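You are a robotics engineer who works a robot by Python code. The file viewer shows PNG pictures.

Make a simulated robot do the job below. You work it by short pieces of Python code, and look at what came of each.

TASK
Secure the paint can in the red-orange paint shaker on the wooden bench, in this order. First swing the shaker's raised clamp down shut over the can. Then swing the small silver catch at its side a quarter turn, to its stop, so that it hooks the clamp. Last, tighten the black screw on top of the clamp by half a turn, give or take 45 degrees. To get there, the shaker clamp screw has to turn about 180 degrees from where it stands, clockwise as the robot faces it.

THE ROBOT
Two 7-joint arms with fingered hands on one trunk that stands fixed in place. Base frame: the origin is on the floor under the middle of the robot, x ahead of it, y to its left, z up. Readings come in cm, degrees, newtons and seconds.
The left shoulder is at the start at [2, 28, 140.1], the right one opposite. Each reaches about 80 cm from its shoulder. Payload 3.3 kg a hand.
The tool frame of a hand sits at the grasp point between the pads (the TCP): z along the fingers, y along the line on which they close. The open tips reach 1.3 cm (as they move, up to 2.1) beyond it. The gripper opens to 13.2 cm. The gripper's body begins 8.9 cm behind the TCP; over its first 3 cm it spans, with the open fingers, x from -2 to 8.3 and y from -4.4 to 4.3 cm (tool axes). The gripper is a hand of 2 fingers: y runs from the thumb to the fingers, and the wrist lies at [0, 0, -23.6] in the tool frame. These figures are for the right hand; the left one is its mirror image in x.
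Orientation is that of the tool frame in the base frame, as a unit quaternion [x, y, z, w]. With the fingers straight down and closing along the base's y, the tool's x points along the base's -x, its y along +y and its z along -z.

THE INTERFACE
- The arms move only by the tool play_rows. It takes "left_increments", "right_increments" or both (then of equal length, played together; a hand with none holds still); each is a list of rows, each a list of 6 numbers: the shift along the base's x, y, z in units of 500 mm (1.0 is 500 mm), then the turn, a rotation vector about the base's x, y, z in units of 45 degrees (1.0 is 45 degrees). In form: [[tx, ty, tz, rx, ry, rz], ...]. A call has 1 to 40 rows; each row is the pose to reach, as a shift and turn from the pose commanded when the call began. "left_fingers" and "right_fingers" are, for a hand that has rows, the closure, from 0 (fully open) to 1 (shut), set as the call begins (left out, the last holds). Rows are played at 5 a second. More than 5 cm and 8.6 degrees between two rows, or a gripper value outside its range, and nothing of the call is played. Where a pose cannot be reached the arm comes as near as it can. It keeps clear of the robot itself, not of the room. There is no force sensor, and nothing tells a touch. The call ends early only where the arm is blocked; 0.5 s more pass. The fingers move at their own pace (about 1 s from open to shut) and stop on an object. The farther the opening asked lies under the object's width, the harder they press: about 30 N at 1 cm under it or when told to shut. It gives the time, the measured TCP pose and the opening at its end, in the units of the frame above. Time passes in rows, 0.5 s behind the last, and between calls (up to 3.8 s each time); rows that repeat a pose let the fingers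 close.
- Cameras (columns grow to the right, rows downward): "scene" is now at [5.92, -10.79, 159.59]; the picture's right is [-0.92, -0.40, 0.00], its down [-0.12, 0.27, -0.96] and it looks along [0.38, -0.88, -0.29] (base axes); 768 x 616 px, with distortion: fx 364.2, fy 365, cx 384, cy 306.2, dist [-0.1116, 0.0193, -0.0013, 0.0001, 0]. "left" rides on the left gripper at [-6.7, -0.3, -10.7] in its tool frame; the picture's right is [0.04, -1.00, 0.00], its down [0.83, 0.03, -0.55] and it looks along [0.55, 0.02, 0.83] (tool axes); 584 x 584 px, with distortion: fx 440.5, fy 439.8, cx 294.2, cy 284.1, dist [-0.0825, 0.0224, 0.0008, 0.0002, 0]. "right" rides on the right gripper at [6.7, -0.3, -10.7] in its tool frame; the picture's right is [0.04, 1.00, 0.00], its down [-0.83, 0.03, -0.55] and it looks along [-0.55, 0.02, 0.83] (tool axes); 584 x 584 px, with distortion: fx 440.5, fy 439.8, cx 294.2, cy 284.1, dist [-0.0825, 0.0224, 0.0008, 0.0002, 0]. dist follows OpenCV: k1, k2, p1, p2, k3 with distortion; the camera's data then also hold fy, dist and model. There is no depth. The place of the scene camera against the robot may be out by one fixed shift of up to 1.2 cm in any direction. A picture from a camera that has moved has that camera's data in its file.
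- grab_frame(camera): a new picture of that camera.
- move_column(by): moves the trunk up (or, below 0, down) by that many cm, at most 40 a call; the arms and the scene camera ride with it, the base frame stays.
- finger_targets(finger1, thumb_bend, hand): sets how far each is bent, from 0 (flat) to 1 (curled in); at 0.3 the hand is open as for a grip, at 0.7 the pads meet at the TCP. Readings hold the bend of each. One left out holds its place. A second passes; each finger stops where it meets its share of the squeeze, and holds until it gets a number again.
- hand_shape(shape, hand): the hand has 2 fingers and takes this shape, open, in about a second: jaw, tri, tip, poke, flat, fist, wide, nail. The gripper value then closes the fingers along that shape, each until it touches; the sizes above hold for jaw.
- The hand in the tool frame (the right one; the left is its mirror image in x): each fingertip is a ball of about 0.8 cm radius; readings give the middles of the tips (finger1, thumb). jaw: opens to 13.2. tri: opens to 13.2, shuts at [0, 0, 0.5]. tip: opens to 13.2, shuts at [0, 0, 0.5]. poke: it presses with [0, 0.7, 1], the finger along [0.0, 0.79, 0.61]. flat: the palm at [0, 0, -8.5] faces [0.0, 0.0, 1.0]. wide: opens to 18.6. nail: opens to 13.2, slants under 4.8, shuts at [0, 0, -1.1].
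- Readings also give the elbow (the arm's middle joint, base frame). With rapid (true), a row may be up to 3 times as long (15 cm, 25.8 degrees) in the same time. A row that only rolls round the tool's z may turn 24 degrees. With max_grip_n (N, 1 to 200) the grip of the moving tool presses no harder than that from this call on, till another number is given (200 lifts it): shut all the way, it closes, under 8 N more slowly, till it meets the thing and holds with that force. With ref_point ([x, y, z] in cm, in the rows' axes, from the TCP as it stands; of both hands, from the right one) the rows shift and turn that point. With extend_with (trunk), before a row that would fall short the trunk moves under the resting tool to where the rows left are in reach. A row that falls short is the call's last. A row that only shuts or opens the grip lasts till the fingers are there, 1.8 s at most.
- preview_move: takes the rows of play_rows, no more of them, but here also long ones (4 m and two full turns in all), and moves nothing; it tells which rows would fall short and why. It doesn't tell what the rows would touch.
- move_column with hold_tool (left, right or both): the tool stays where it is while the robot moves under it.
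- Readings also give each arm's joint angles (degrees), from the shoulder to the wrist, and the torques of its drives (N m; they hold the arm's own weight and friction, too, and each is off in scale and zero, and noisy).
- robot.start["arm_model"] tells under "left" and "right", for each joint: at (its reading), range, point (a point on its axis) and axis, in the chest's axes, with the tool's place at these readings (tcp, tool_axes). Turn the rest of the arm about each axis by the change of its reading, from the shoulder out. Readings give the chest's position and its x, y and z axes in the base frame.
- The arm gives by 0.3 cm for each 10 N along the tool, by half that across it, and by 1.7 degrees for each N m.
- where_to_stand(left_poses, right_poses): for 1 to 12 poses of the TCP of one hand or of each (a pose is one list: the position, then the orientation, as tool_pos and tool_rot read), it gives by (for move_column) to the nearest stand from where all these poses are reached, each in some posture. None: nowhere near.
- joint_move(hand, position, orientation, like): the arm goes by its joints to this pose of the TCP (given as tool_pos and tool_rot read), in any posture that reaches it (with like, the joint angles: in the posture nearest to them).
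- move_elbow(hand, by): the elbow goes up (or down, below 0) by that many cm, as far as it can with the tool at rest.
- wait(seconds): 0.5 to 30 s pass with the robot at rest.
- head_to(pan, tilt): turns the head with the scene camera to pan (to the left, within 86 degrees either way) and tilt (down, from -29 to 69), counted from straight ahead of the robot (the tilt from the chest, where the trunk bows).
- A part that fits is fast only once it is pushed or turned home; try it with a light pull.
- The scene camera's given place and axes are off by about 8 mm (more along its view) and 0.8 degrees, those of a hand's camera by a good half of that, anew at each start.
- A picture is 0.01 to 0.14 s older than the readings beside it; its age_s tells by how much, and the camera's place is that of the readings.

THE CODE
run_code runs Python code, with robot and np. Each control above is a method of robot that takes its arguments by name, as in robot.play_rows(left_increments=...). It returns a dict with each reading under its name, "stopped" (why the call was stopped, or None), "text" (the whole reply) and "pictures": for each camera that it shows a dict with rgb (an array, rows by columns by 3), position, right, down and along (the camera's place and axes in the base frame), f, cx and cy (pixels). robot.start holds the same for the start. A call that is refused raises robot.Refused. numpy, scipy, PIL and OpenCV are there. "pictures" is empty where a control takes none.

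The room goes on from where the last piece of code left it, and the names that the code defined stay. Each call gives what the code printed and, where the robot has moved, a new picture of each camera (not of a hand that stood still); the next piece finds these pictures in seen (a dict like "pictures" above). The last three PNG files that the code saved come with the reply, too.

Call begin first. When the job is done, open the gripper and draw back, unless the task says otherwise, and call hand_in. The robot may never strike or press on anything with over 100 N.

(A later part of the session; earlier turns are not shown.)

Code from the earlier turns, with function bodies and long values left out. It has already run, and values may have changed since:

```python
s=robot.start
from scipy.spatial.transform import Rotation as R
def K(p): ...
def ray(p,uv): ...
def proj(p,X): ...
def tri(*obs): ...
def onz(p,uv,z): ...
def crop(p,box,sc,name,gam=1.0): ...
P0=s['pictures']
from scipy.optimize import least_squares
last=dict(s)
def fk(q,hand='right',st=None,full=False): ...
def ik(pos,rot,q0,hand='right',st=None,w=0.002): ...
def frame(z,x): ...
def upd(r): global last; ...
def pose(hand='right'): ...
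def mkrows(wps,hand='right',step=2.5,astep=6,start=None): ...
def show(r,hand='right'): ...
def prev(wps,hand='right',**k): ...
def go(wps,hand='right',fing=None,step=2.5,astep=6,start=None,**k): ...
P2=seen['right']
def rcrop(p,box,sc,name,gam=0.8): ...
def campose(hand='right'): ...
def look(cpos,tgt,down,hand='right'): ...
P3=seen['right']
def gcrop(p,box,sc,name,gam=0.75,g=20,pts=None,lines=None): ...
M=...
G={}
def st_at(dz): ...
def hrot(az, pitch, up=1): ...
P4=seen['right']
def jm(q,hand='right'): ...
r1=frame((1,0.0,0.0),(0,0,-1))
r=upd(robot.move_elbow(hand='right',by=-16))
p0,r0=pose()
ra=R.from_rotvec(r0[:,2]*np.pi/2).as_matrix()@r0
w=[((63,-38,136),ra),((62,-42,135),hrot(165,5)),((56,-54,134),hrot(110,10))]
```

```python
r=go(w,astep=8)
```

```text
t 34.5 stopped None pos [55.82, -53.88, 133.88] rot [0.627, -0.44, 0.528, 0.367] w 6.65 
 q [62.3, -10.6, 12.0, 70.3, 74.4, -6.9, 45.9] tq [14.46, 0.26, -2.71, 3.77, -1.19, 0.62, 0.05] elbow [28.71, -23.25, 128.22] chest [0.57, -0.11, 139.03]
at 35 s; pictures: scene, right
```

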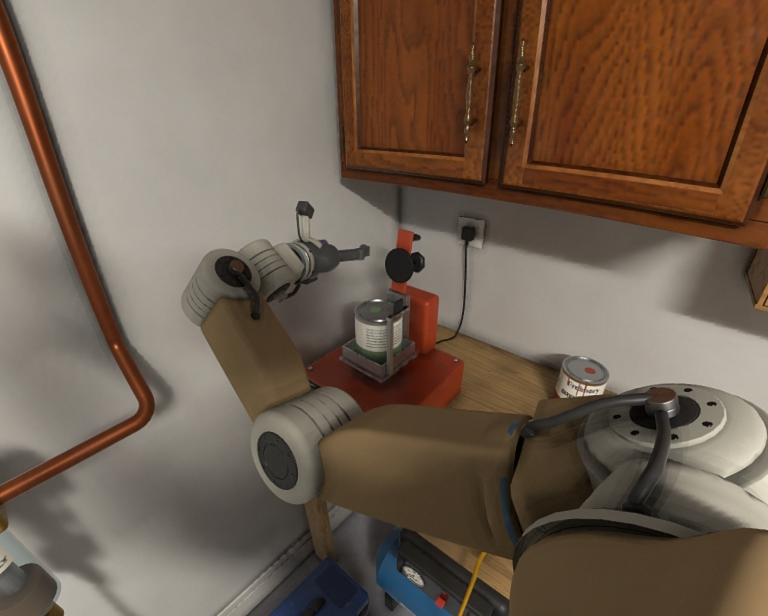

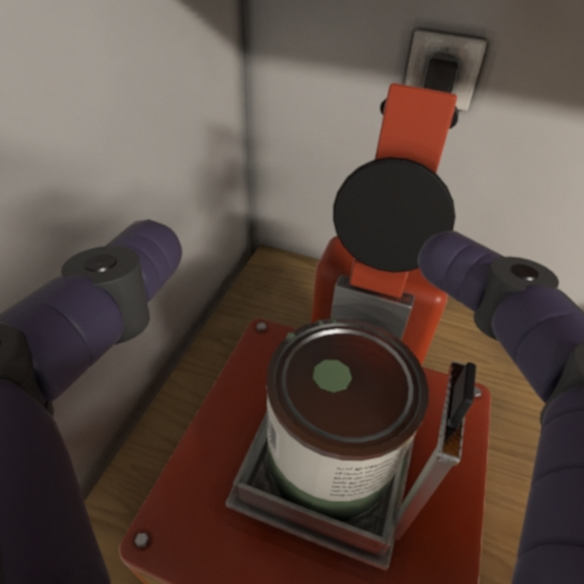

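```python
P5=seen['right'];st5=dict(last)
pts=np.array(list(G.values()))
gcrop(P5,(280,70,500,480),3.2,'a.png',pts=pts)
gcrop(P4,(340,100,584,450),3.5,'b.png',pts=pts)
```

```text
at 35 s; pictures: a.png, b.png
```

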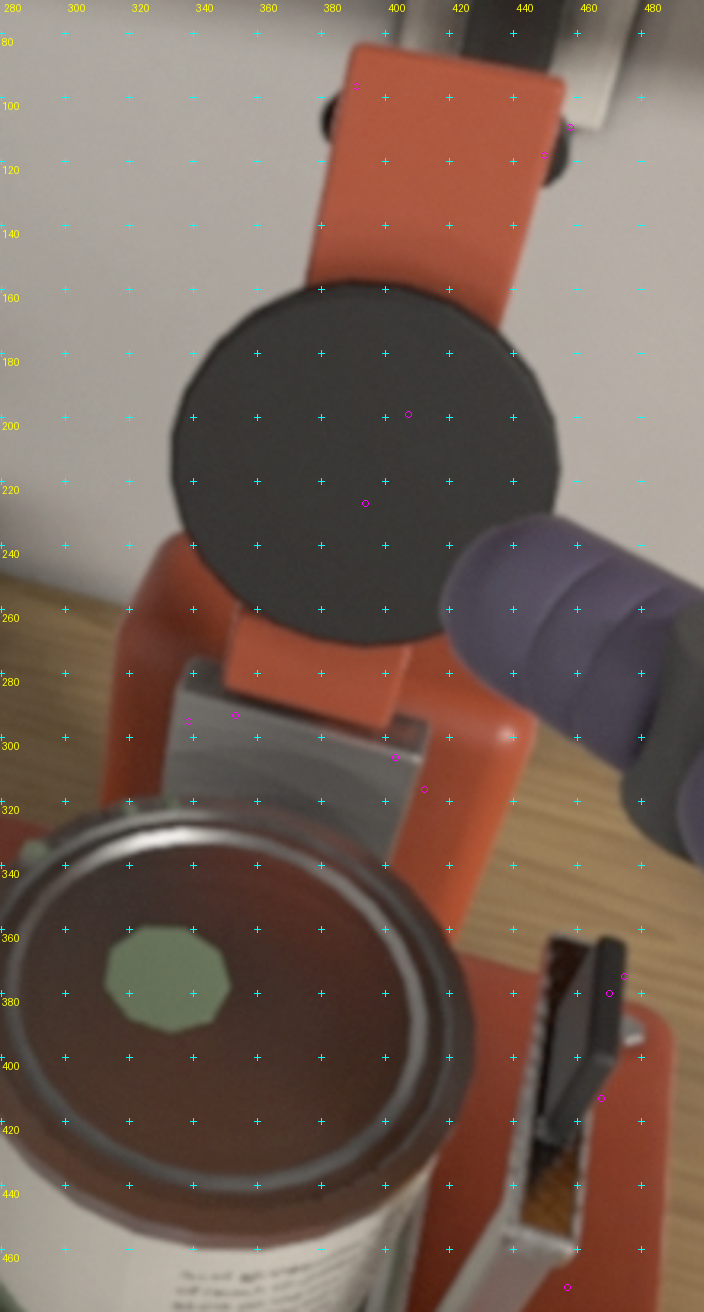

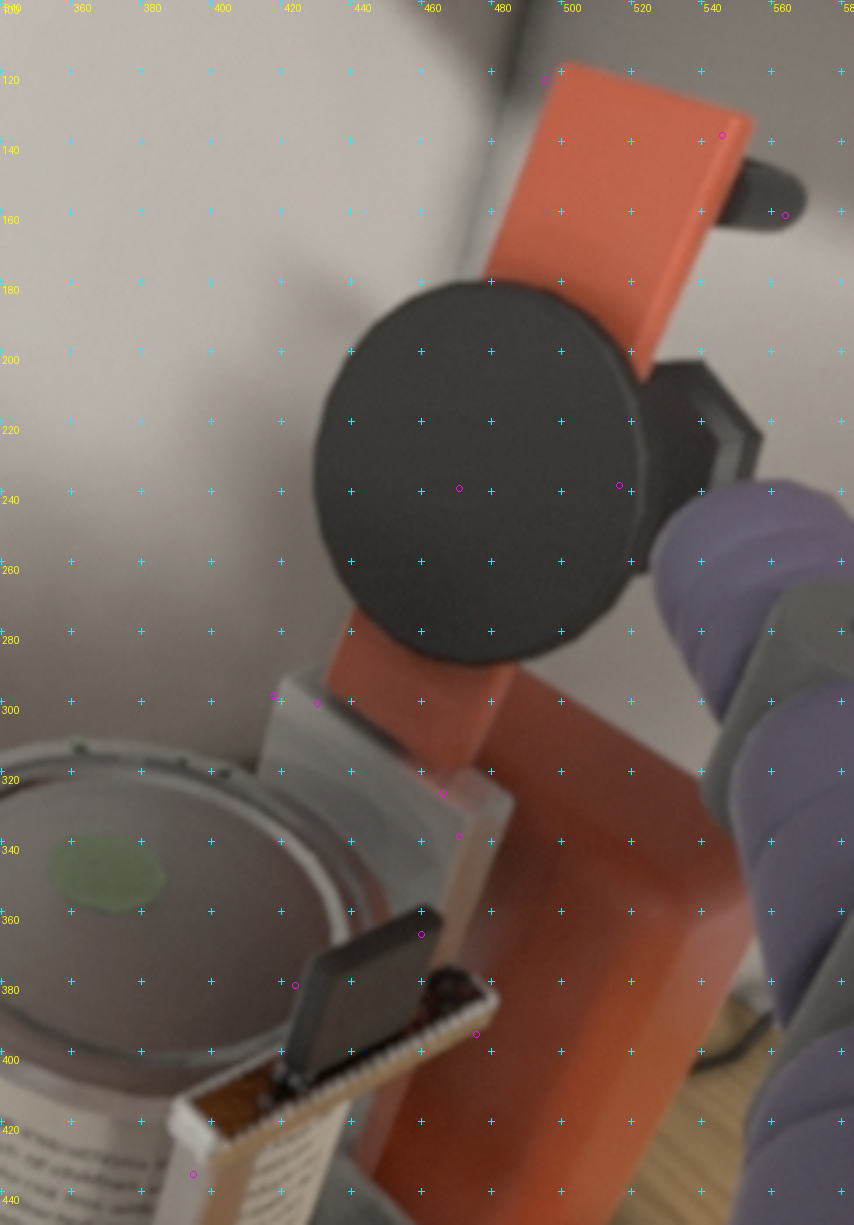

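```python
OB={}
for k,(a,b,c) in M.items():
    if k in('bartip','barroot','hand'):continue
    OB[k]=[(P3,a),(P2,b)]
add5={'tipN':(455.5,96),'tipF':(389.8,85),'levbaseN':(400.8,296.7),'levbaseF':(350.1,283.9),'plateN':(410.8,307),'plateF':(335.1,284.5),'pad':(393.6,214.8),'tabB':(470.8,363.3),'tabF':(468.6,400.8),'screwF':(142,540),'dot':(331.7,375.1)}
add4={'tipF':(500.4,117.5),'tipN':(550.4,132.4),'levbaseF':(432.6,296.6),'levbaseN':(468.1,321.8),'plateF':(420.4,294.6),'plateN':(474.4,334.4),'pad':(475.8,234.6),'tabB':(462.9,360.1),'tabF':(431.5,375.8),'dot':(370.1,348.6),'screwF':(197,428)}
OB['dot']=[(P2,(317,349))]
for k,v in add5.items():OB[k].append((P5,v))
for k,v in add4.items():OB[k].append((P4,v))
OB['screwF'].append((P0['right'],(133,379)))
def fix(p,c=None):
    c=CAL if c is None else c
    Rc=np.stack([p['right'],p['down'],p['along']],1);Rn=Rc@R.from_rotvec(np.radians(c[3:6])).as_matrix()
    return {**p,'position':p['position']+Rc@c[:3],'right':Rn[:,0],'down':Rn[:,1],'along':Rn[:,2]}
keys=list(OB);X0=np.array([tri(*OB[k])[0] for k in keys])
def f(v):
    X=v[6:].reshape(-1,3);o=[v[:3]/0.4,v[3:6]/0.5]
    for k,x in zip(keys,X):
        for p,uv in OB[k]:o.append((proj(fix(p,v[:6]),x)[0]-uv)/1.5)
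    return np.concatenate(o)
sol=least_squares(f,np.r_[np.zeros(6),X0.ravel()],loss='soft_l1');CAL=sol.x[:6];print(CAL,np.sqrt(np.mean(sol.fun[6:]**2))*1.5)
for k,x in zip(keys,sol.x[6:].reshape(-1,3)):G[k]=x;print(k,x)
for k in('bartip','barroot','hand'):G[k]=tri((fix(P3),M[k][0]),(fix(P2),M[k][1]))[0];print(k,G[k])
tp=np.array(st5['right_tool_pos']);tr=R.from_quat(st5['right_tool_rot']).as_matrix()
tips=np.array(st5['right_fingertips']);print(tips,proj(P5,tips@tr.T+tp),proj(fix(P5),tips@tr.T+tp))
gcrop(P5,(100,200,540,330),2.5,'a.png')
```

```text
[-0.56  0.33  0.22  0.22  0.43 -1.03] 1.094954253014372
tipN [ 53.29 -72.52 133.26]
tipF [ 57.21 -72.43 133.22]
tabB [ 48.17 -63.06 121.85]
tabF [ 48.08 -60.29 121.86]
plateN [ 52.1  -69.97 118.28]
plateF [ 58.14 -69.94 118.28]
pad [ 55.05 -70.5  125.39]
knobU [ 54.81 -76.05 124.37]
levbaseN [ 53.05 -70.23 118.75]
levbaseF [ 57.03 -70.2  118.64]
screwF [ 67.89 -51.88  99.57]
dot [ 56.08 -63.21 116.26]
bartip [ 47.46 -65.06 118.97]
barroot [ 47.48 -58.42 118.93]
hand [ 53.22 -75.9  131.2 ]
[[-0.01  4.09  0.57]
 [ 0.04 -4.18  0.43]] [[431.91 272.93]
 [154.34 264.41]] [[449.51 266.13]
 [168.26 251.91]]
at 35 s; pictures: a.png
```

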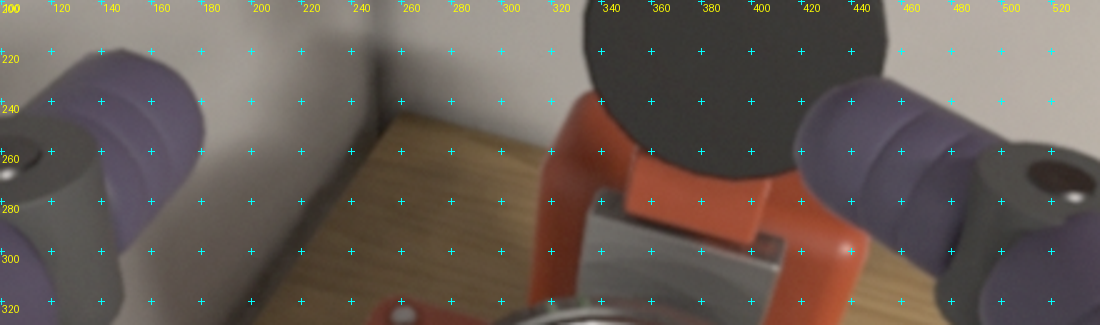

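```python
FT=[(P5,np.array([0,4.13,0.5])@tr.T+tp,(444,259)),(P5,np.array([0,-4.15,0.5])@tr.T+tp,(154,248))]
tp0=np.array(s['right_tool_pos']);tr0=R.from_quat(s['right_tool_rot']).as_matrix()
FT+=[(P0['right'],np.array([0,7.4,0.5])@tr0.T+tp0,(553,264)),(P0['right'],np.array([0,-7.45,0.5])@tr0.T+tp0,(40,246))]
def f2(v): return np.r_[f(v),np.concatenate([(proj(fix(p,v[:6]),x)[0]-uv)/2.5 for p,x,uv in FT])]
sol=least_squares(f2,sol.x,loss='soft_l1');CAL=sol.x[:6];print(CAL,np.sqrt(np.mean(sol.fun[6:-8]**2))*1.5,sol.fun[-8:]*2.5)
for k,x in zip(keys,sol.x[6:].reshape(-1,3)):G[k]=x;print(k,x)
for k in('bartip','barroot','hand'):G[k]=tri((fix(P3),M[k][0]),(fix(P2),M[k][1]))[0];print(k,G[k])
def onx(p,uv,x):
    o,d=ray(fix(p),uv);return o+d*(x-o[0])/d[0]
def ony(p,uv,y):
    o,d=ray(fix(p),uv);return o+d*(y-o[1])/d[1]
xe=G['tipN'][0]
for nm,uv in dict(tipback=(198,500),baseback=(238.5,276),hl1=(199,483.5),hl2=(203,465),bar_bot=(288,238),bar_top=(289,249)).items():
    print(nm,onx(P3,uv,xe if nm[:3]!='bar' else G['bartip'][0]))
print('handle sides',ony(P5,(380,107),-73.3),ony(P5,(457.5,116),-73.3))
print('pad r',ony(P5,(333,210),-70.4),ony(P5,(454.5,218),-70.4),ony(P5,(396,157.5),-71),ony(P5,(392,271),-69.8))
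```

```text
[-0.19  0.42  0.54  0.27  0.04 -0.75] 1.1994376393133355 [ 2.24  4.18  3.21  1.19  0.04  0.32  0.12 -6.86]
tipN [ 53.1  -72.25 133.1 ]
tipF [ 56.95 -72.19 133.07]
tabB [ 48.14 -62.9  121.93]
tabF [ 48.04 -60.19 121.95]
plateN [ 52.02 -69.74 118.37]
plateF [ 57.98 -69.74 118.37]
pad [ 54.87 -70.28 125.37]
knobU [ 54.4  -75.56 124.4 ]
levbaseN [ 52.96 -69.99 118.84]
levbaseF [ 56.88 -69.99 118.72]
screwF [ 67.77 -51.95  99.88]
dot [ 55.98 -63.18 116.32]
bartip [ 47.32 -64.77 119.12]
barroot [ 47.48 -58.29 119.05]
hand [ 52.92 -75.49 131.09]
tipback [ 53.1  -72.76 133.09]
baseback [ 53.1  -70.59 118.7 ]
hl1 [ 53.1  -72.75 132.11]
hl2 [ 53.1  -72.53 130.98]
bar_bot [ 47.32 -64.82 118.81]
bar_top [ 47.32 -64.76 119.43]
handle sides [ 57.53 -73.3  131.32] [ 52.73 -73.3  131.7 ]
pad r [ 59.07 -70.4  124.75] [ 51.18 -70.4  126.43] [ 55.65 -71.   129.27] [ 54.1  -69.8  121.36]
at 35 s; pictures: none, as the robot has not moved
```

```python
HX,HY,HZ=55.05,-70.25,118.4
def lev(th,a,n,x=0):
    t=np.radians(th);return np.array([HX+x,HY+a*np.cos(t)-n*np.sin(t),HZ+a*np.sin(t)+n*np.cos(t)])
r=upd(robot.move_column(by=-4,hold_tool='right'));show(r)
def gp(th):
    u=(99-th)/99;rt=hrot(100-7*min(1,u*1.5),8+14*u);return lev(th,13.3,0.9)-0.5*rt[:,2],rt
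p,rt=gp(99);pre=(p-4.5*rt[:,2],rt);print(p)
prev([pre,(p,rt)]+[gp(t) for t in np.linspace(90,0,10)])
r=go([pre],fing=0.45,step=2)
```

```text
t 35.8 stopped None pos [55.8, -53.98, 133.95] rot [0.627, -0.439, 0.528, 0.367] w 6.65 
 q [68.5, -10.7, 12.5, 69.2, 76.2, -7.1, 40.9] tq [14.27, -0.45, -2.81, 3.7, -1.2, 0.54, 0.06] elbow [29.8, -23.41, 127.03] chest [0.57, -0.07, 134.94]
[ 54.96 -72.73 131.47]
every row is in reach
right fingertips at the last pose, as now bent (base frame): [[51.0, -57.1, 119.3], [59.3, -56.7, 119.3]]
t 38.6 stopped None pos [54.26, -68.33, 132.17] rot [0.579, -0.487, 0.499, 0.421] w 7.19 
 q [76.0, 5.2, 24.7, 44.2, 65.2, 1.3, 55.2] tq [15.27, 1.08, -3.16, 4.29, -0.88, 0.64, -0.01] elbow [30.75, -31.74, 130.45] chest [0.51, -0.08, 134.9]
at 39 s; pictures: scene, right, left
```

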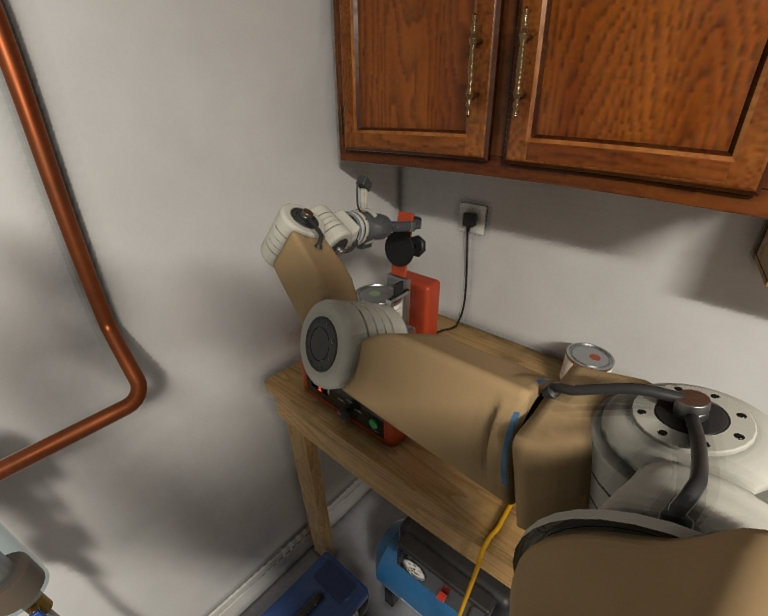

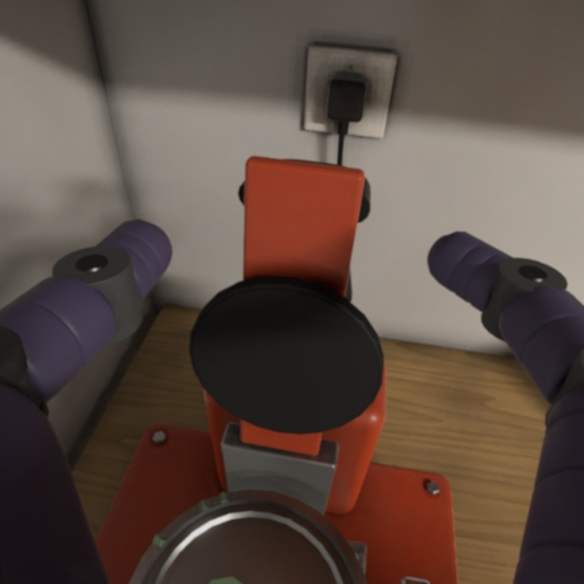

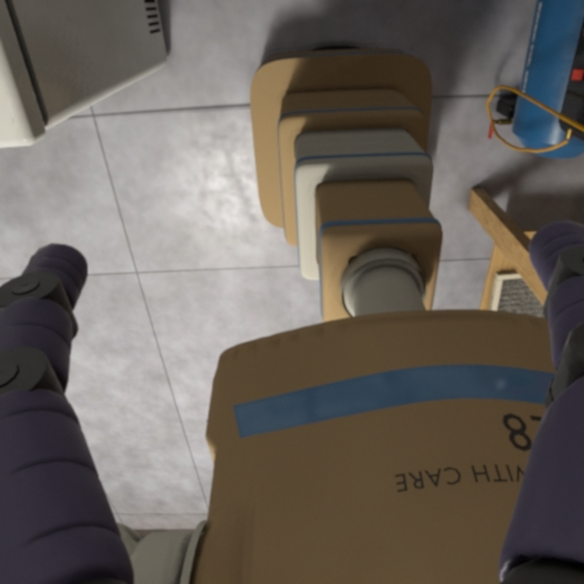

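```python
P6=seen['right']
print(proj(fix(P6),[G['tipN'],G['tipF'],G['levbaseN'],G['levbaseF'],lev(99,13.3,0.5,-2.4),lev(99,13.3,0.5,2.4)]))
print(ony(P6,(363,174),-72.25),ony(P6,(247,162),-72.2),ony(P6,(371,202),-73),ony(P6,(238.5,193),-73))
p,rt=gp(99)
r=go([(p,rt)],step=1)
P7=seen['right'] if False else robot.grab_frame(camera='right')['pictures']['right']
```

```text
[[353.83 167.02]
 [239.05 153.38]
 [312.14 447.51]
 [237.18 433.44]
 [361.1  203.29]
 [231.84 184.99]]
[ 52.76 -72.25 132.9 ] [ 56.68 -72.2  132.79] [ 52.3  -73.   131.47] [ 57.26 -73.   131.05]
t 40.7 stopped None pos [54.95, -72.54, 131.42] rot [0.577, -0.487, 0.502, 0.422] w 7.19 
 q [83.1, 12.2, 31.3, 26.2, 58.6, 9.7, 60.7] tq [15.52, 0.5, -2.6, 4.09, -0.78, 0.79, 0.02] elbow [30.12, -35.74, 134.15] chest [0.51, -0.1, 134.9]
at 41 s; pictures: scene, right
```

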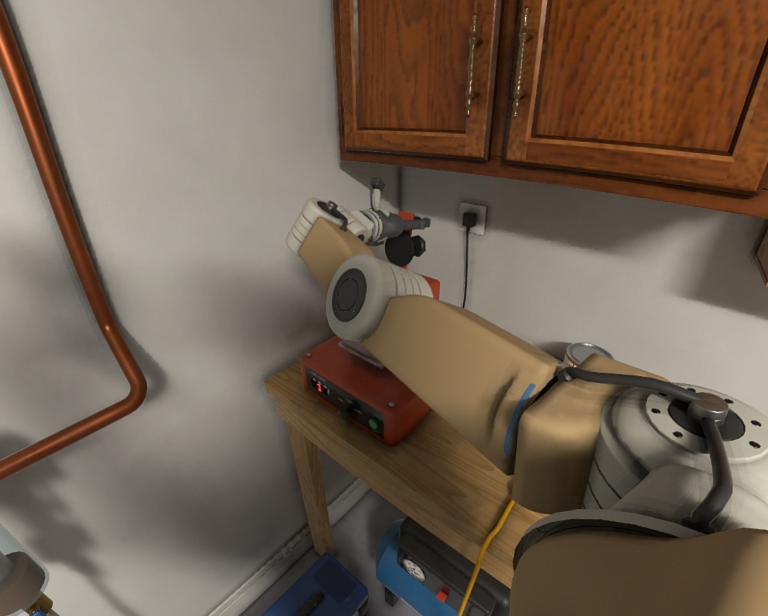

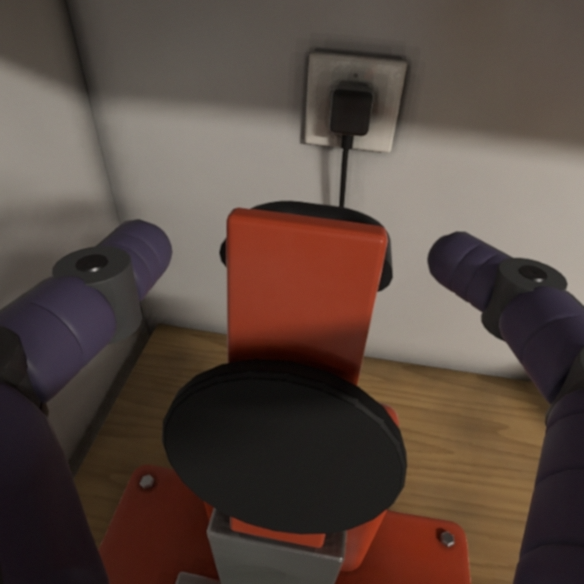

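```python
gcrop(P7,(110,170,490,400),3,'a.png',pts=[G['tipN'],G['tipF'],lev(99,13.3,0.9,-2.4),lev(99,13.3,0.9,2.4)])
OB['tipN']+= [(P6,(363,173)),(P7,(386,232))];OB['tipF']+=[(P6,(247,160)),(P7,(229.5,214))]
OB['levbaseN']+=[(P6,(319,454))];OB['levbaseF']+=[(P6,(242,442))]
sol=least_squares(f2,sol.x,loss='soft_l1');CAL=sol.x[:6];print(CAL,np.sqrt(np.mean(sol.fun[6:-8]**2))*1.5,sol.fun[-8:]*2.5)
for k,x in zip(keys,sol.x[6:].reshape(-1,3)):G[k]=x;print(k,x,[ (proj(fix(p),x)[0]-uv).round(0).tolist() for p,uv in OB[k]])
print(ony(P7,(392,272),-73),ony(P7,(220,253),-73))
```

```text
[-0.25  0.35  0.55  0.19  0.22 -0.19] 1.4270205588022926 [ 2.54  4.48  3.2   4.27  0.1  -0.44 -0.43 -2.69]
tipN [ 52.82 -72.21 133.  ] [[-2.0, -0.0], [0.0, 1.0], [3.0, 3.0], [-0.0, -1.0], [-2.0, -1.0], [0.0, 1.0]]
tipF [ 56.68 -72.14 132.98] [[-1.0, -0.0], [0.0, 1.0], [2.0, 3.0], [-1.0, -1.0], [-2.0, -1.0], [1.0, 0.0]]
tabB [ 48.13 -62.88 121.9 ] [[-1.0, -1.0], [2.0, 0.0], [1.0, 1.0], [0.0, -4.0]]
tabF [ 48.05 -60.19 121.94] [[-2.0, -0.0], [0.0, -0.0], [1.0, 2.0], [-1.0, -3.0]]
plateN [ 51.95 -69.67 118.33] [[-1.0, 0.0], [1.0, -0.0], [0.0, 2.0], [-0.0, -2.0]]
plateF [ 57.89 -69.7  118.37] [[-1.0, -0.0], [1.0, 0.0], [0.0, 3.0], [-0.0, -2.0]]
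pad [ 54.78 -70.29 125.32] [[-2.0, 0.0], [0.0, 0.0], [0.0, 4.0], [-1.0, -2.0]]
knobU [ 54.26 -75.49 124.32] [[-0.0, 0.0], [0.0, -0.0]]
levbaseN [ 52.69 -69.74 118.87] [[0.0, 0.0], [1.0, -1.0], [2.0, 4.0], [1.0, -1.0], [-1.0, -1.0]]
levbaseF [ 56.62 -69.73 118.76] [[0.0, 0.0], [1.0, -1.0], [2.0, 4.0], [-1.0, -1.0], [-0.0, -2.0]]
screwF [ 67.87 -51.9  100.05] [[-2.0, 1.0], [0.0, -0.0], [0.0, 1.0], [-1.0, -0.0], [-1.0, -1.0]]
dot [ 55.99 -63.18 116.31] [[0.0, -1.0], [0.0, 0.0], [0.0, -1.0]]
[ 52.35 -73.   131.22] [ 57.34 -73.   131.01]
at 41 s; pictures: a.png
```

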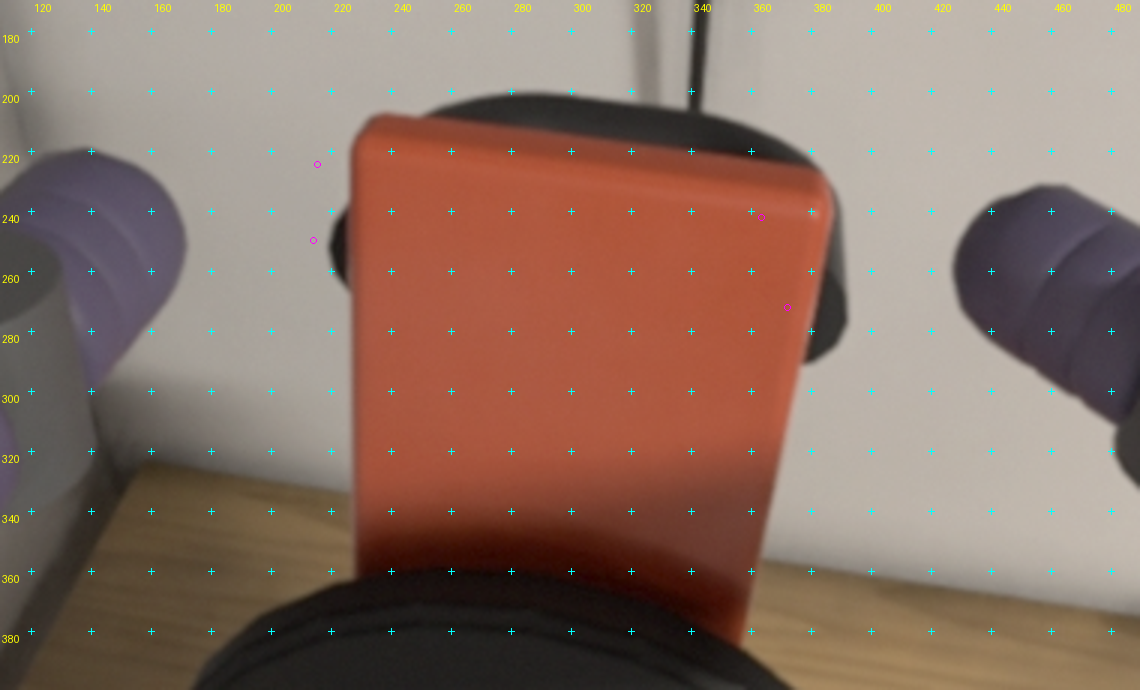

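```python
HX,HY,HZ=54.75,-70.05,118.4
def gp(th):
    u=(99.5-th)/99.5;rt=hrot(100-7*min(1,u*1.5),8+14*u);return lev(th,13.15,0.95)-0.5*rt[:,2],rt
p,rt=gp(99.5);print(p)
r=go([(p,rt)],step=1)
def hold(n,fing,hand='right',**k):
    r=upd(robot.play_rows(**{hand+'_increments':[[0,0,0,0,0,0]]*n,hand+'_fingers':fing},**k));show(r,hand);print(' tips',r[hand+'_fingertips'],r[hand+'_bend']);return r
r=hold(8,0.8,max_grip_n=10)
```

```text
[ 54.66 -72.67 131.28]
t 41.3 stopped None pos [54.6, -72.75, 131.21] rot [0.577, -0.48, 0.507, 0.424] w 7.19 
 q [79.0, 11.6, 28.1, 33.1, 58.6, 4.7, 59.8] tq [16.11, 1.75, -2.38, 4.17, -0.91, 0.78, 0.05] elbow [30.23, -34.97, 131.98] chest [0.51, -0.11, 134.9]
t 44.2 stopped None pos [54.64, -72.86, 131.23] rot [0.579, -0.48, 0.505, 0.423] w 4.43 
 q [79.5, 11.7, 28.4, 32.2, 58.7, 5.1, 59.9] tq [16.8, -0.39, -3.36, 4.39, -1.19, 0.97, 0.06] elbow [30.25, -35.23, 132.37] chest [0.65, -0.26, 134.96]
 tips [[-0.02, 2.98, 0.48], [0.0, -2.94, 0.41]] [0.57, 0.56]
at 44 s; pictures: scene, right
```

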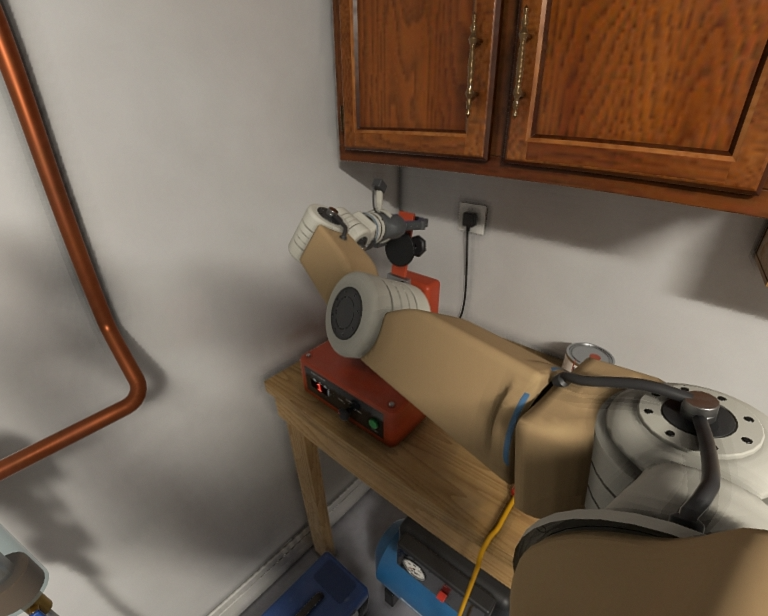

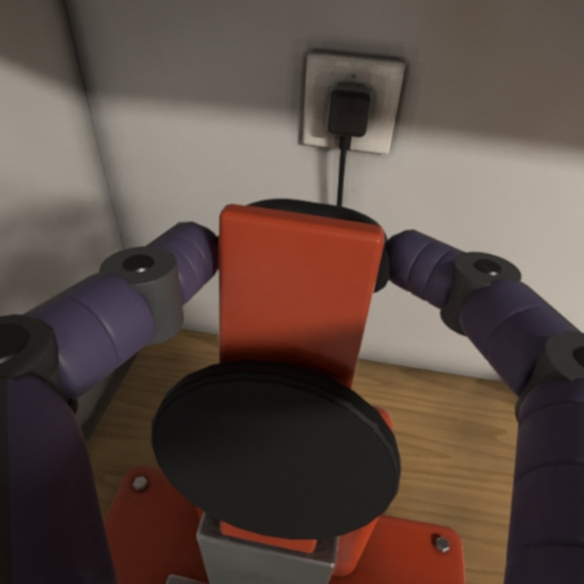

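```python
r=go([gp(t) for t in np.linspace(97,70,10)],step=1)
print(gp(70)[0])
```

```text
t 47.3 stopped None pos [54.67, -65.86, 131.34] rot [0.58, -0.516, 0.472, 0.419] w 4.36 
 q [83.9, 3.7, 29.9, 30.4, 70.3, 9.8, 60.4] tq [15.58, 0.79, -2.39, 3.35, -0.67, 0.53, 0.03] elbow [31.42, -31.1, 134.34] chest [0.54, -0.11, 135.0]
[ 54.69 -65.96 131.19]
at 47 s; pictures: scene, right
```

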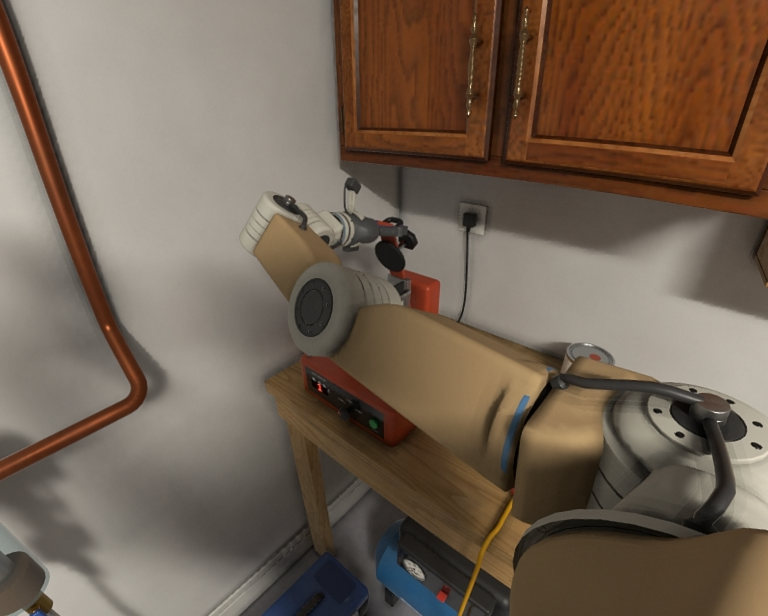

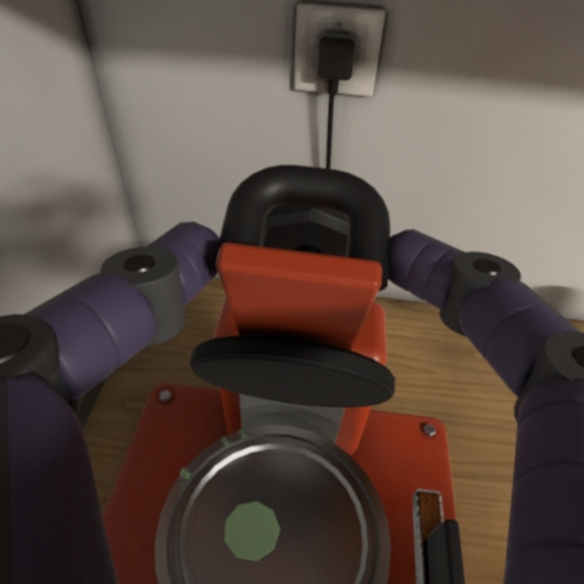

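```python
r=go([gp(t) for t in np.linspace(67,30,12)],step=1.2)
print(gp(30)[0])
```

```text
t 50.1 stopped None pos [54.79, -58.62, 125.71] rot [0.588, -0.559, 0.425, 0.401] w 4.22 
 q [89.0, -4.6, 58.2, 26.2, 70.7, 35.7, 59.9] tq [18.18, -1.78, -4.44, 1.83, -1.09, 1.13, -0.02] elbow [31.42, -28.21, 136.2] chest [0.64, -0.25, 134.93]
[ 54.73 -58.66 125.95]
at 50 s; pictures: scene, right
```

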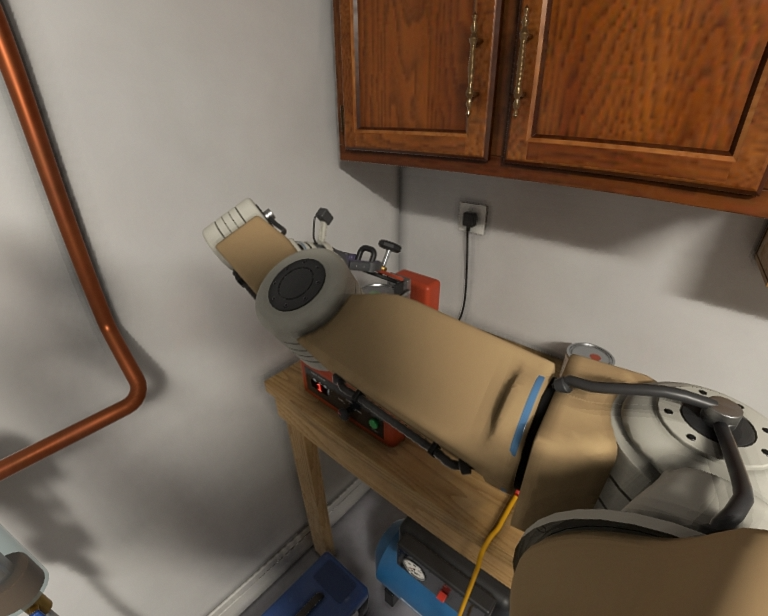

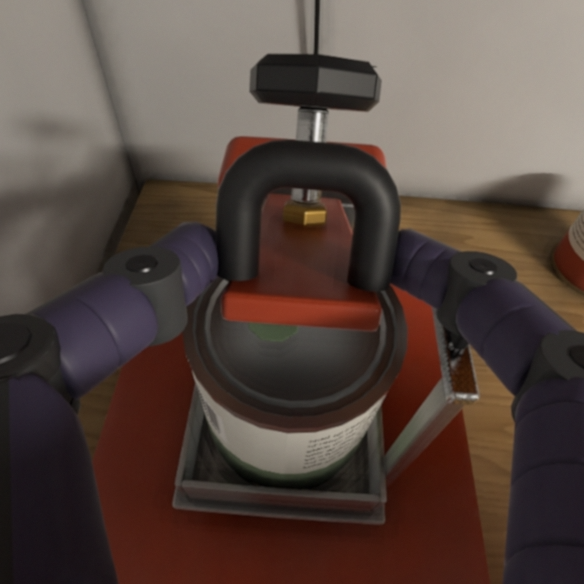

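```python
P8=seen['right']
def pair(p,uv1,uv2,W):
    o,d1=ray(fix(p),uv1);_,d2=ray(fix(p),uv2)
    t=np.linalg.lstsq(np.stack([d1,-d2],1),np.array([W,0,0]),rcond=None)[0]
    return o+t[0]*d1,o+t[1]*d2
print(pair(P7,(228,216),(387,234),4.0))
print(pair(P8,(222.5,306),(381,316),4.0),lev(30,14.85,0))
print(pair(P8,(217,240),(400,250),4.9),lev(30,13.15,1))
print(pair(P7,(220,253),(392,272),4.9))
```

```text
(array([ 56.78, -72.29, 132.81]), array([ 52.79, -72.34, 132.89]))
(array([ 56.56, -57.01, 125.63]), array([ 52.56, -57.05, 125.66])) [ 54.75 -57.19 125.83]
(array([ 56.95, -58.76, 126.16]), array([ 52.05, -58.84, 126.23])) [ 54.75 -59.16 125.84]
(array([ 57.26, -72.8 , 131.17]), array([ 52.37, -72.9 , 131.3 ]))
at 50 s; pictures: none, as the robot has not moved
```

```python
HX,HY,HZ=54.7,-69.85,118.2
def gp(th):
    u=(99.5-th)/99.5;rt=hrot(100-7*min(1,u*1.5),8+14*u);return lev(th,13.05,1.0)-0.5*rt[:,2],rt
r=go([gp(t) for t in np.linspace(27,3,10)],step=1.2)
print(gp(3)[0])
```

```text
t 52.8 stopped None pos [54.68, -56.67, 120.23] rot [0.599, -0.568, 0.411, 0.388] w 4.1 
 q [83.2, -9.1, 61.9, 33.1, 67.2, 35.6, 59.7] tq [16.69, -1.85, -4.33, 2.06, -0.34, 0.88, -0.01] elbow [31.04, -25.83, 133.04] chest [0.65, -0.27, 135.04]
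[ 54.68 -56.41 120.07]
at 53 s; pictures: scene, right
```

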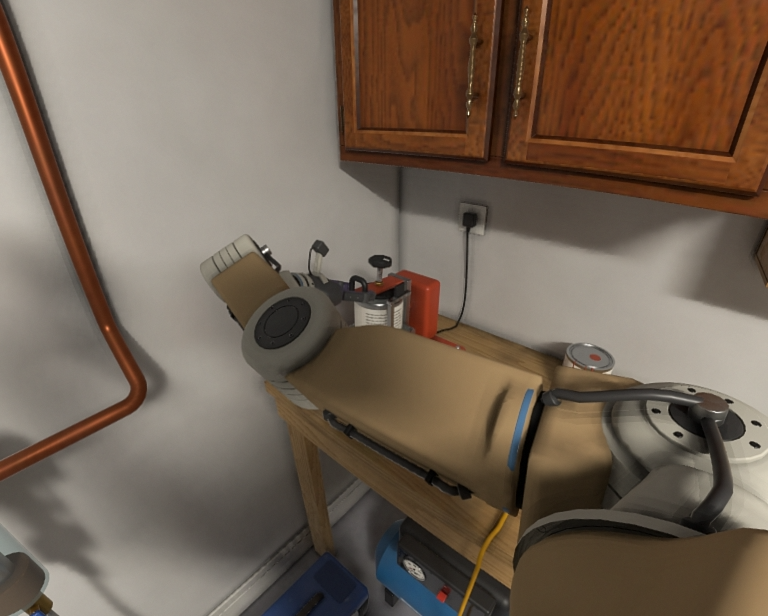

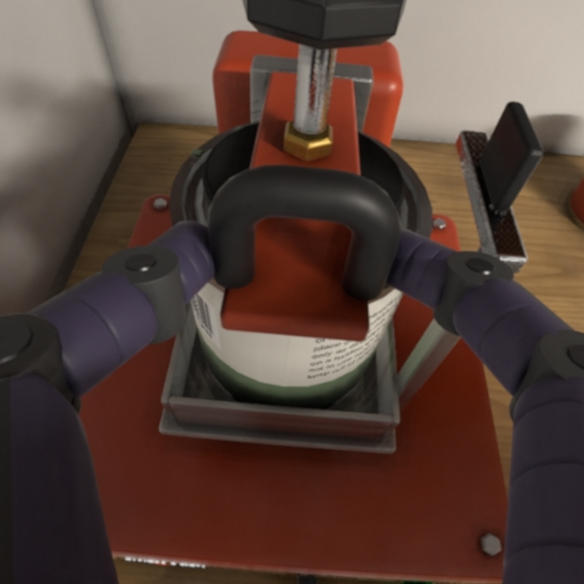

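```python
P9=seen['right']
print(pair(P9,(222.5,321),(367,333),4.0))
p,rt=gp(-1.5);print(p)
r=go([(p,rt)],step=0.3)
```

```text
(array([ 56.6 , -55.05, 118.97]), array([ 52.6 , -55.04, 118.96]))
[ 54.68 -56.32 119.05]
t 54.0 stopped None pos [54.59, -56.35, 119.21] rot [0.601, -0.573, 0.404, 0.385] w 4.1 
 q [83.6, -8.5, 65.3, 31.3, 66.3, 37.9, 59.9] tq [15.92, -3.22, -2.83, 0.75, -0.07, 0.11, 0.04] elbow [30.97, -26.15, 132.96] chest [0.51, -0.38, 135.01]
at 54 s; pictures: scene, right
```

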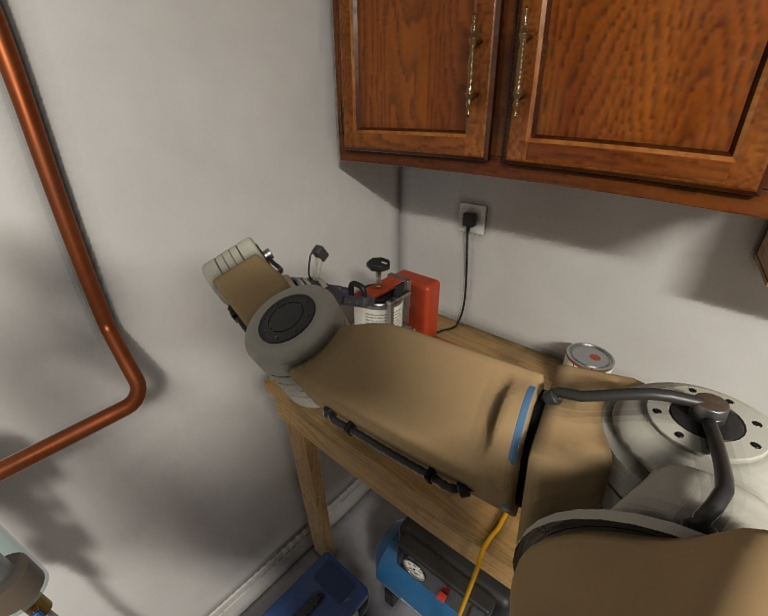

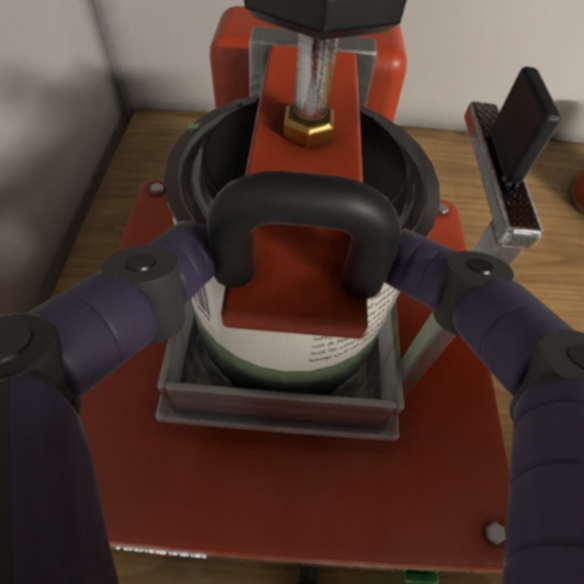

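```python
P10=seen['right']
print(pair(P10,(222.5,320),(366,331),4.0))
r=upd(robot.play_rows(right_increments=[[0,0,-0.2/50,0,0,0],[0,0,-0.4/50,0,0,0],[0,0,-0.4/50,0,0,0]]));show(r)
P11=robot.grab_frame(camera='right')['pictures']['right']
```

```text
(array([ 56.69, -54.87, 118.02]), array([ 52.69, -54.88, 118.02]))
t 54.7 stopped None pos [54.66, -56.26, 118.98] rot [0.6, -0.573, 0.406, 0.384] w 4.11 
 q [83.3, -8.5, 65.3, 31.4, 66.0, 37.9, 60.1] tq [12.93, -3.64, -0.26, -0.26, 0.77, -1.07, -0.05] elbow [31.07, -26.08, 132.83] chest [0.5, -0.19, 135.08]
at 55 s; pictures: scene
```

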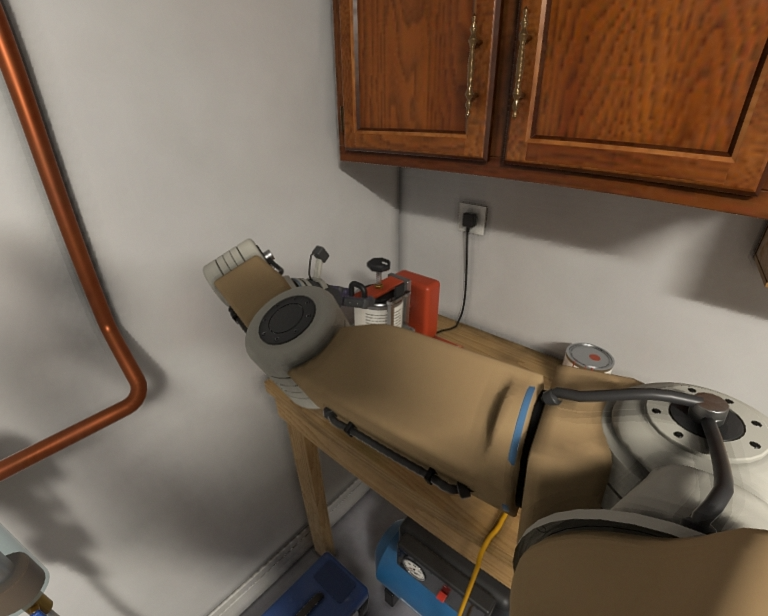

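```python
r=upd(robot.play_rows(right_increments=[[0,0,0.35/50,0,0,0]]*2));show(r)
r=hold(5,0.5)
p0,r0=pose()
r=go([(p0+np.array([0,4,2]),r0),((53,-53,128),hrot(105,22))],step=1.5)
```

```text
t 55.2 stopped None pos [54.69, -56.27, 119.03] rot [0.602, -0.573, 0.404, 0.383] w 4.11 
 q [83.5, -8.6, 65.3, 31.5, 66.2, 37.8, 59.9] tq [14.95, -4.08, -2.53, 0.56, 0.21, -0.34, 0.01] elbow [31.22, -26.0, 132.88] chest [0.61, -0.41, 135.05]
t 57.8 stopped None pos [54.54, -56.08, 119.0] rot [0.604, -0.573, 0.401, 0.383] w 6.61 
 q [83.4, -8.6, 65.4, 31.5, 66.4, 37.6, 59.8] tq [16.58, 0.38, -3.71, 1.64, -0.76, 0.62, -0.01] elbow [31.22, -26.0, 132.88] chest [0.59, -0.01, 135.09]
 tips [[-0.01, 4.15, 0.58], [0.0, -4.23, 0.37]] [0.5, 0.5]
t 60.4 stopped None pos [53.01, -53.07, 127.83] rot [0.656, -0.505, 0.444, 0.343] w 6.61 
 q [71.9, -18.8, 29.8, 71.8, 76.2, 2.5, 35.6] tq [15.0, 0.05, -4.13, 2.59, -1.33, 0.51, 0.07] elbow [29.42, -19.98, 128.72] chest [0.59, -0.11, 134.74]
at 60 s; pictures: scene, right
```

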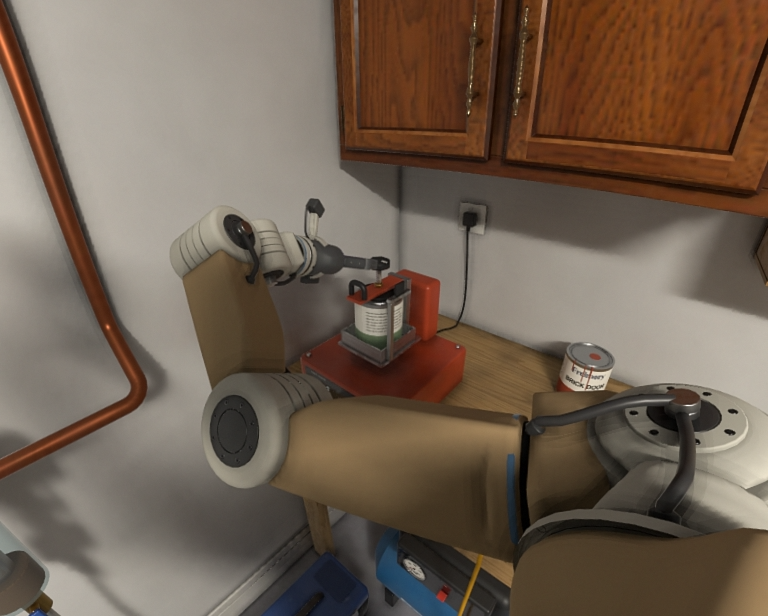

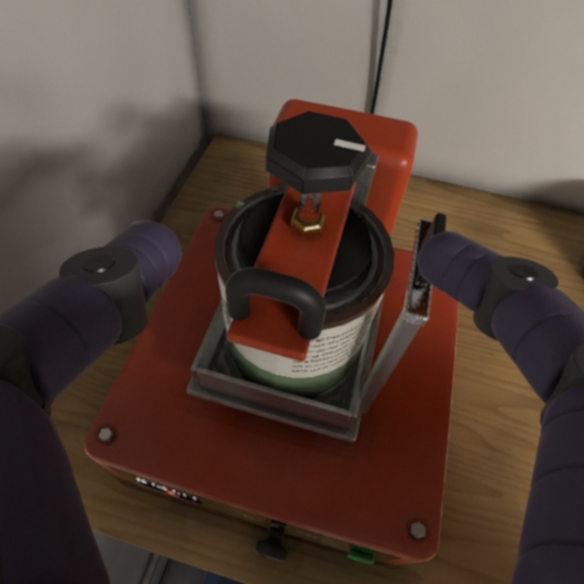

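```python
P12=seen['right']
gcrop(P10,(440,50,584,300),4.5,'a.png',gam=0.65)
gcrop(P12,(210,90,460,370),4,'b.png',gam=0.65)
```

```text
at 60 s; pictures: a.png, b.png
```

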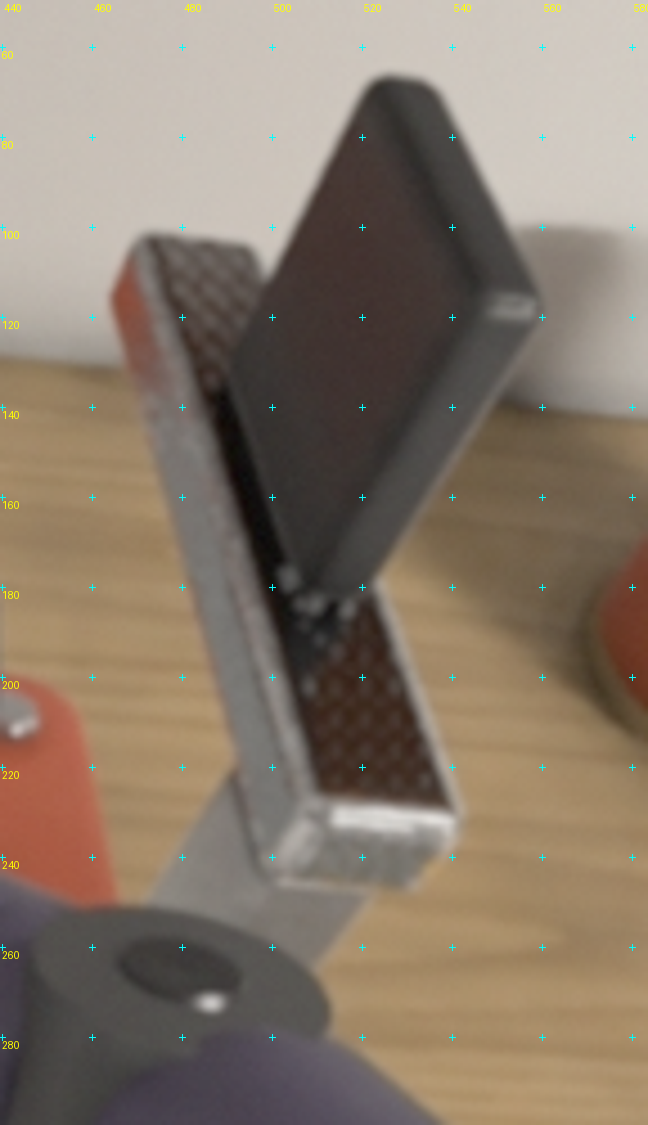

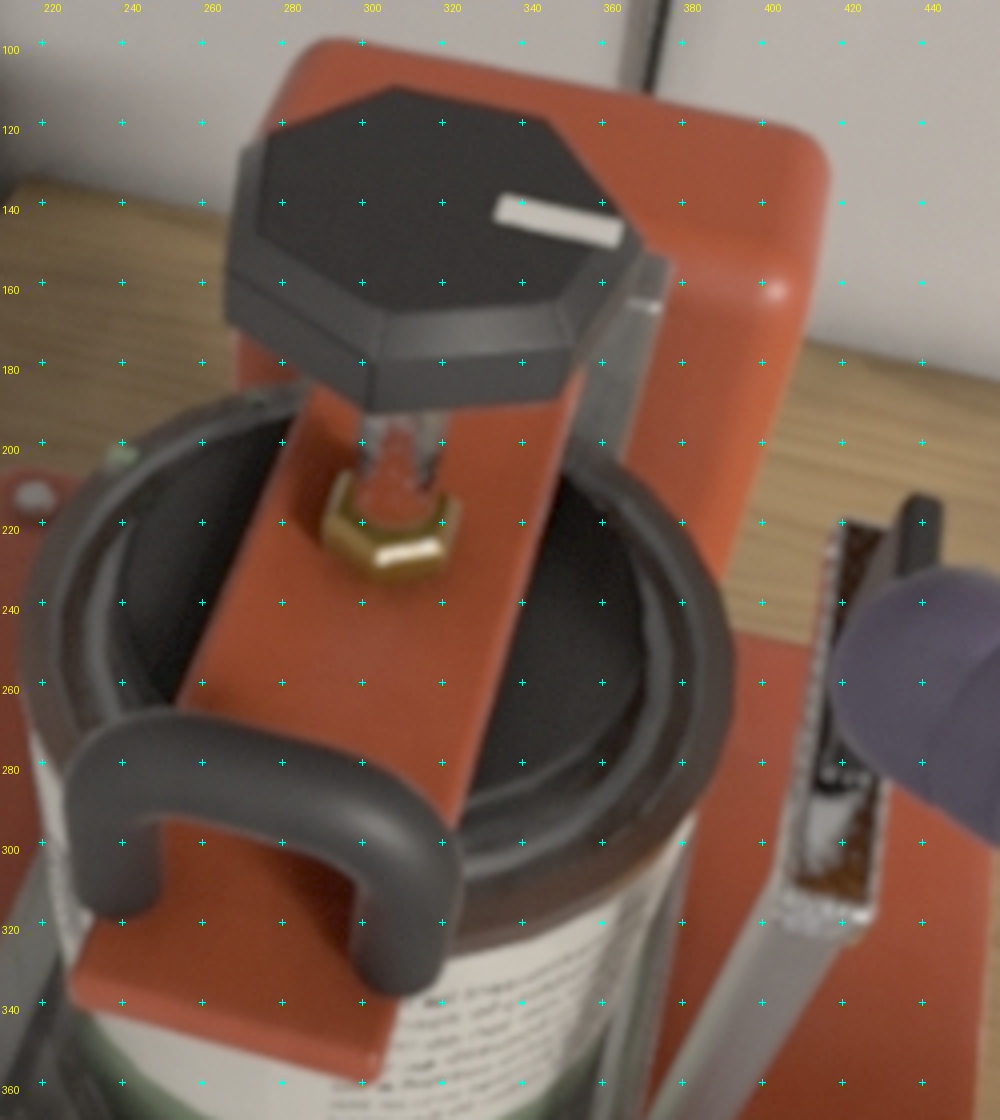

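```python
def T(*obs): return tri(*[(fix(p),uv) for p,uv in obs])
print('tabB',T((P10,(529.5,67.3)),(P12,(440,213.8)),(P3,(329.5,297.5)),(P4,(462.9,360.1))))
print('tabF',T((P10,(553.3,116.8)),(P3,(383.8,292.9)),(P4,(431.5,375.8))))
print('root',T((P10,(525,230)),(P12,(416,315.8)),(P4,(395.2,421.5)),(P5,(449.2,454.5))))
print('tip',T((P10,(483.5,102.8)),(P4,(475.5,380))))
print('lever tip',T((P10,(222.5,320)),(P12,(227,336))),T((P10,(366,331)),(P12,(304.5,356))))
print('nut',T((P10,(309,122)),(P12,(308,219))))
top=[(395,87),(548,120),(628,232),(558,302),(385,312),(257,230),(268,135)]
top=[(210+u/4-.5,90+v/4-.5) for u,v in top]
for z in (123.5,124,124.5):
    Q=np.array([onz(fix(P12),u,z) for u in top]);c=Q.mean(0);print(z,c,np.linalg.norm(Q-c,axis=1),np.degrees(np.arctan2(*(Q-c)[:,1::-1].T)))
print(onx(P3,(392.5,218),47.5),onx(P3,(414,217),47.5))
```

```text
tabB (array([ 47.94, -62.72, 121.91]), array([0.08, 0.06, 0.1 , 0.06]))
tabF (array([ 47.88, -60.06, 121.93]), array([0.06, 0.07, 0.02]))
root (array([ 47.99, -58.29, 119.12]), array([0.15, 0.06, 0.1 , 0.28]))
tip (array([ 47.92, -64.84, 119.2 ]), array([0.01, 0.01]))
lever tip (array([ 56.78, -55.09, 117.7 ]), array([0.05, 0.05])) (array([ 52.73, -54.9 , 118.16]), array([0.09, 0.09]))
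nut (array([ 54.75, -63.18, 118.77]), array([0.04, 0.04]))
123.5 [ 54.89 -64.37 123.5 ] [2.49 2.43 2.51 2.43 2.35 2.37 2.48] [ -63.81 -115.56 -176.33  142.4    89.34   34.81  -14.03]
124 [ 54.77 -63.7  124.  ] [2.4  2.35 2.42 2.34 2.27 2.29 2.39] [ -63.81 -115.56 -176.33  142.4    89.34   34.81  -14.03]
124.5 [ 54.65 -63.03 124.5 ] [2.31 2.26 2.33 2.26 2.18 2.2  2.3 ] [ -63.81 -115.56 -176.33  142.4    89.34   34.81  -14.03]
[ 47.5  -59.41 118.36] [ 47.5  -58.38 118.46]
at 60 s; pictures: none, as the robot has not moved
```

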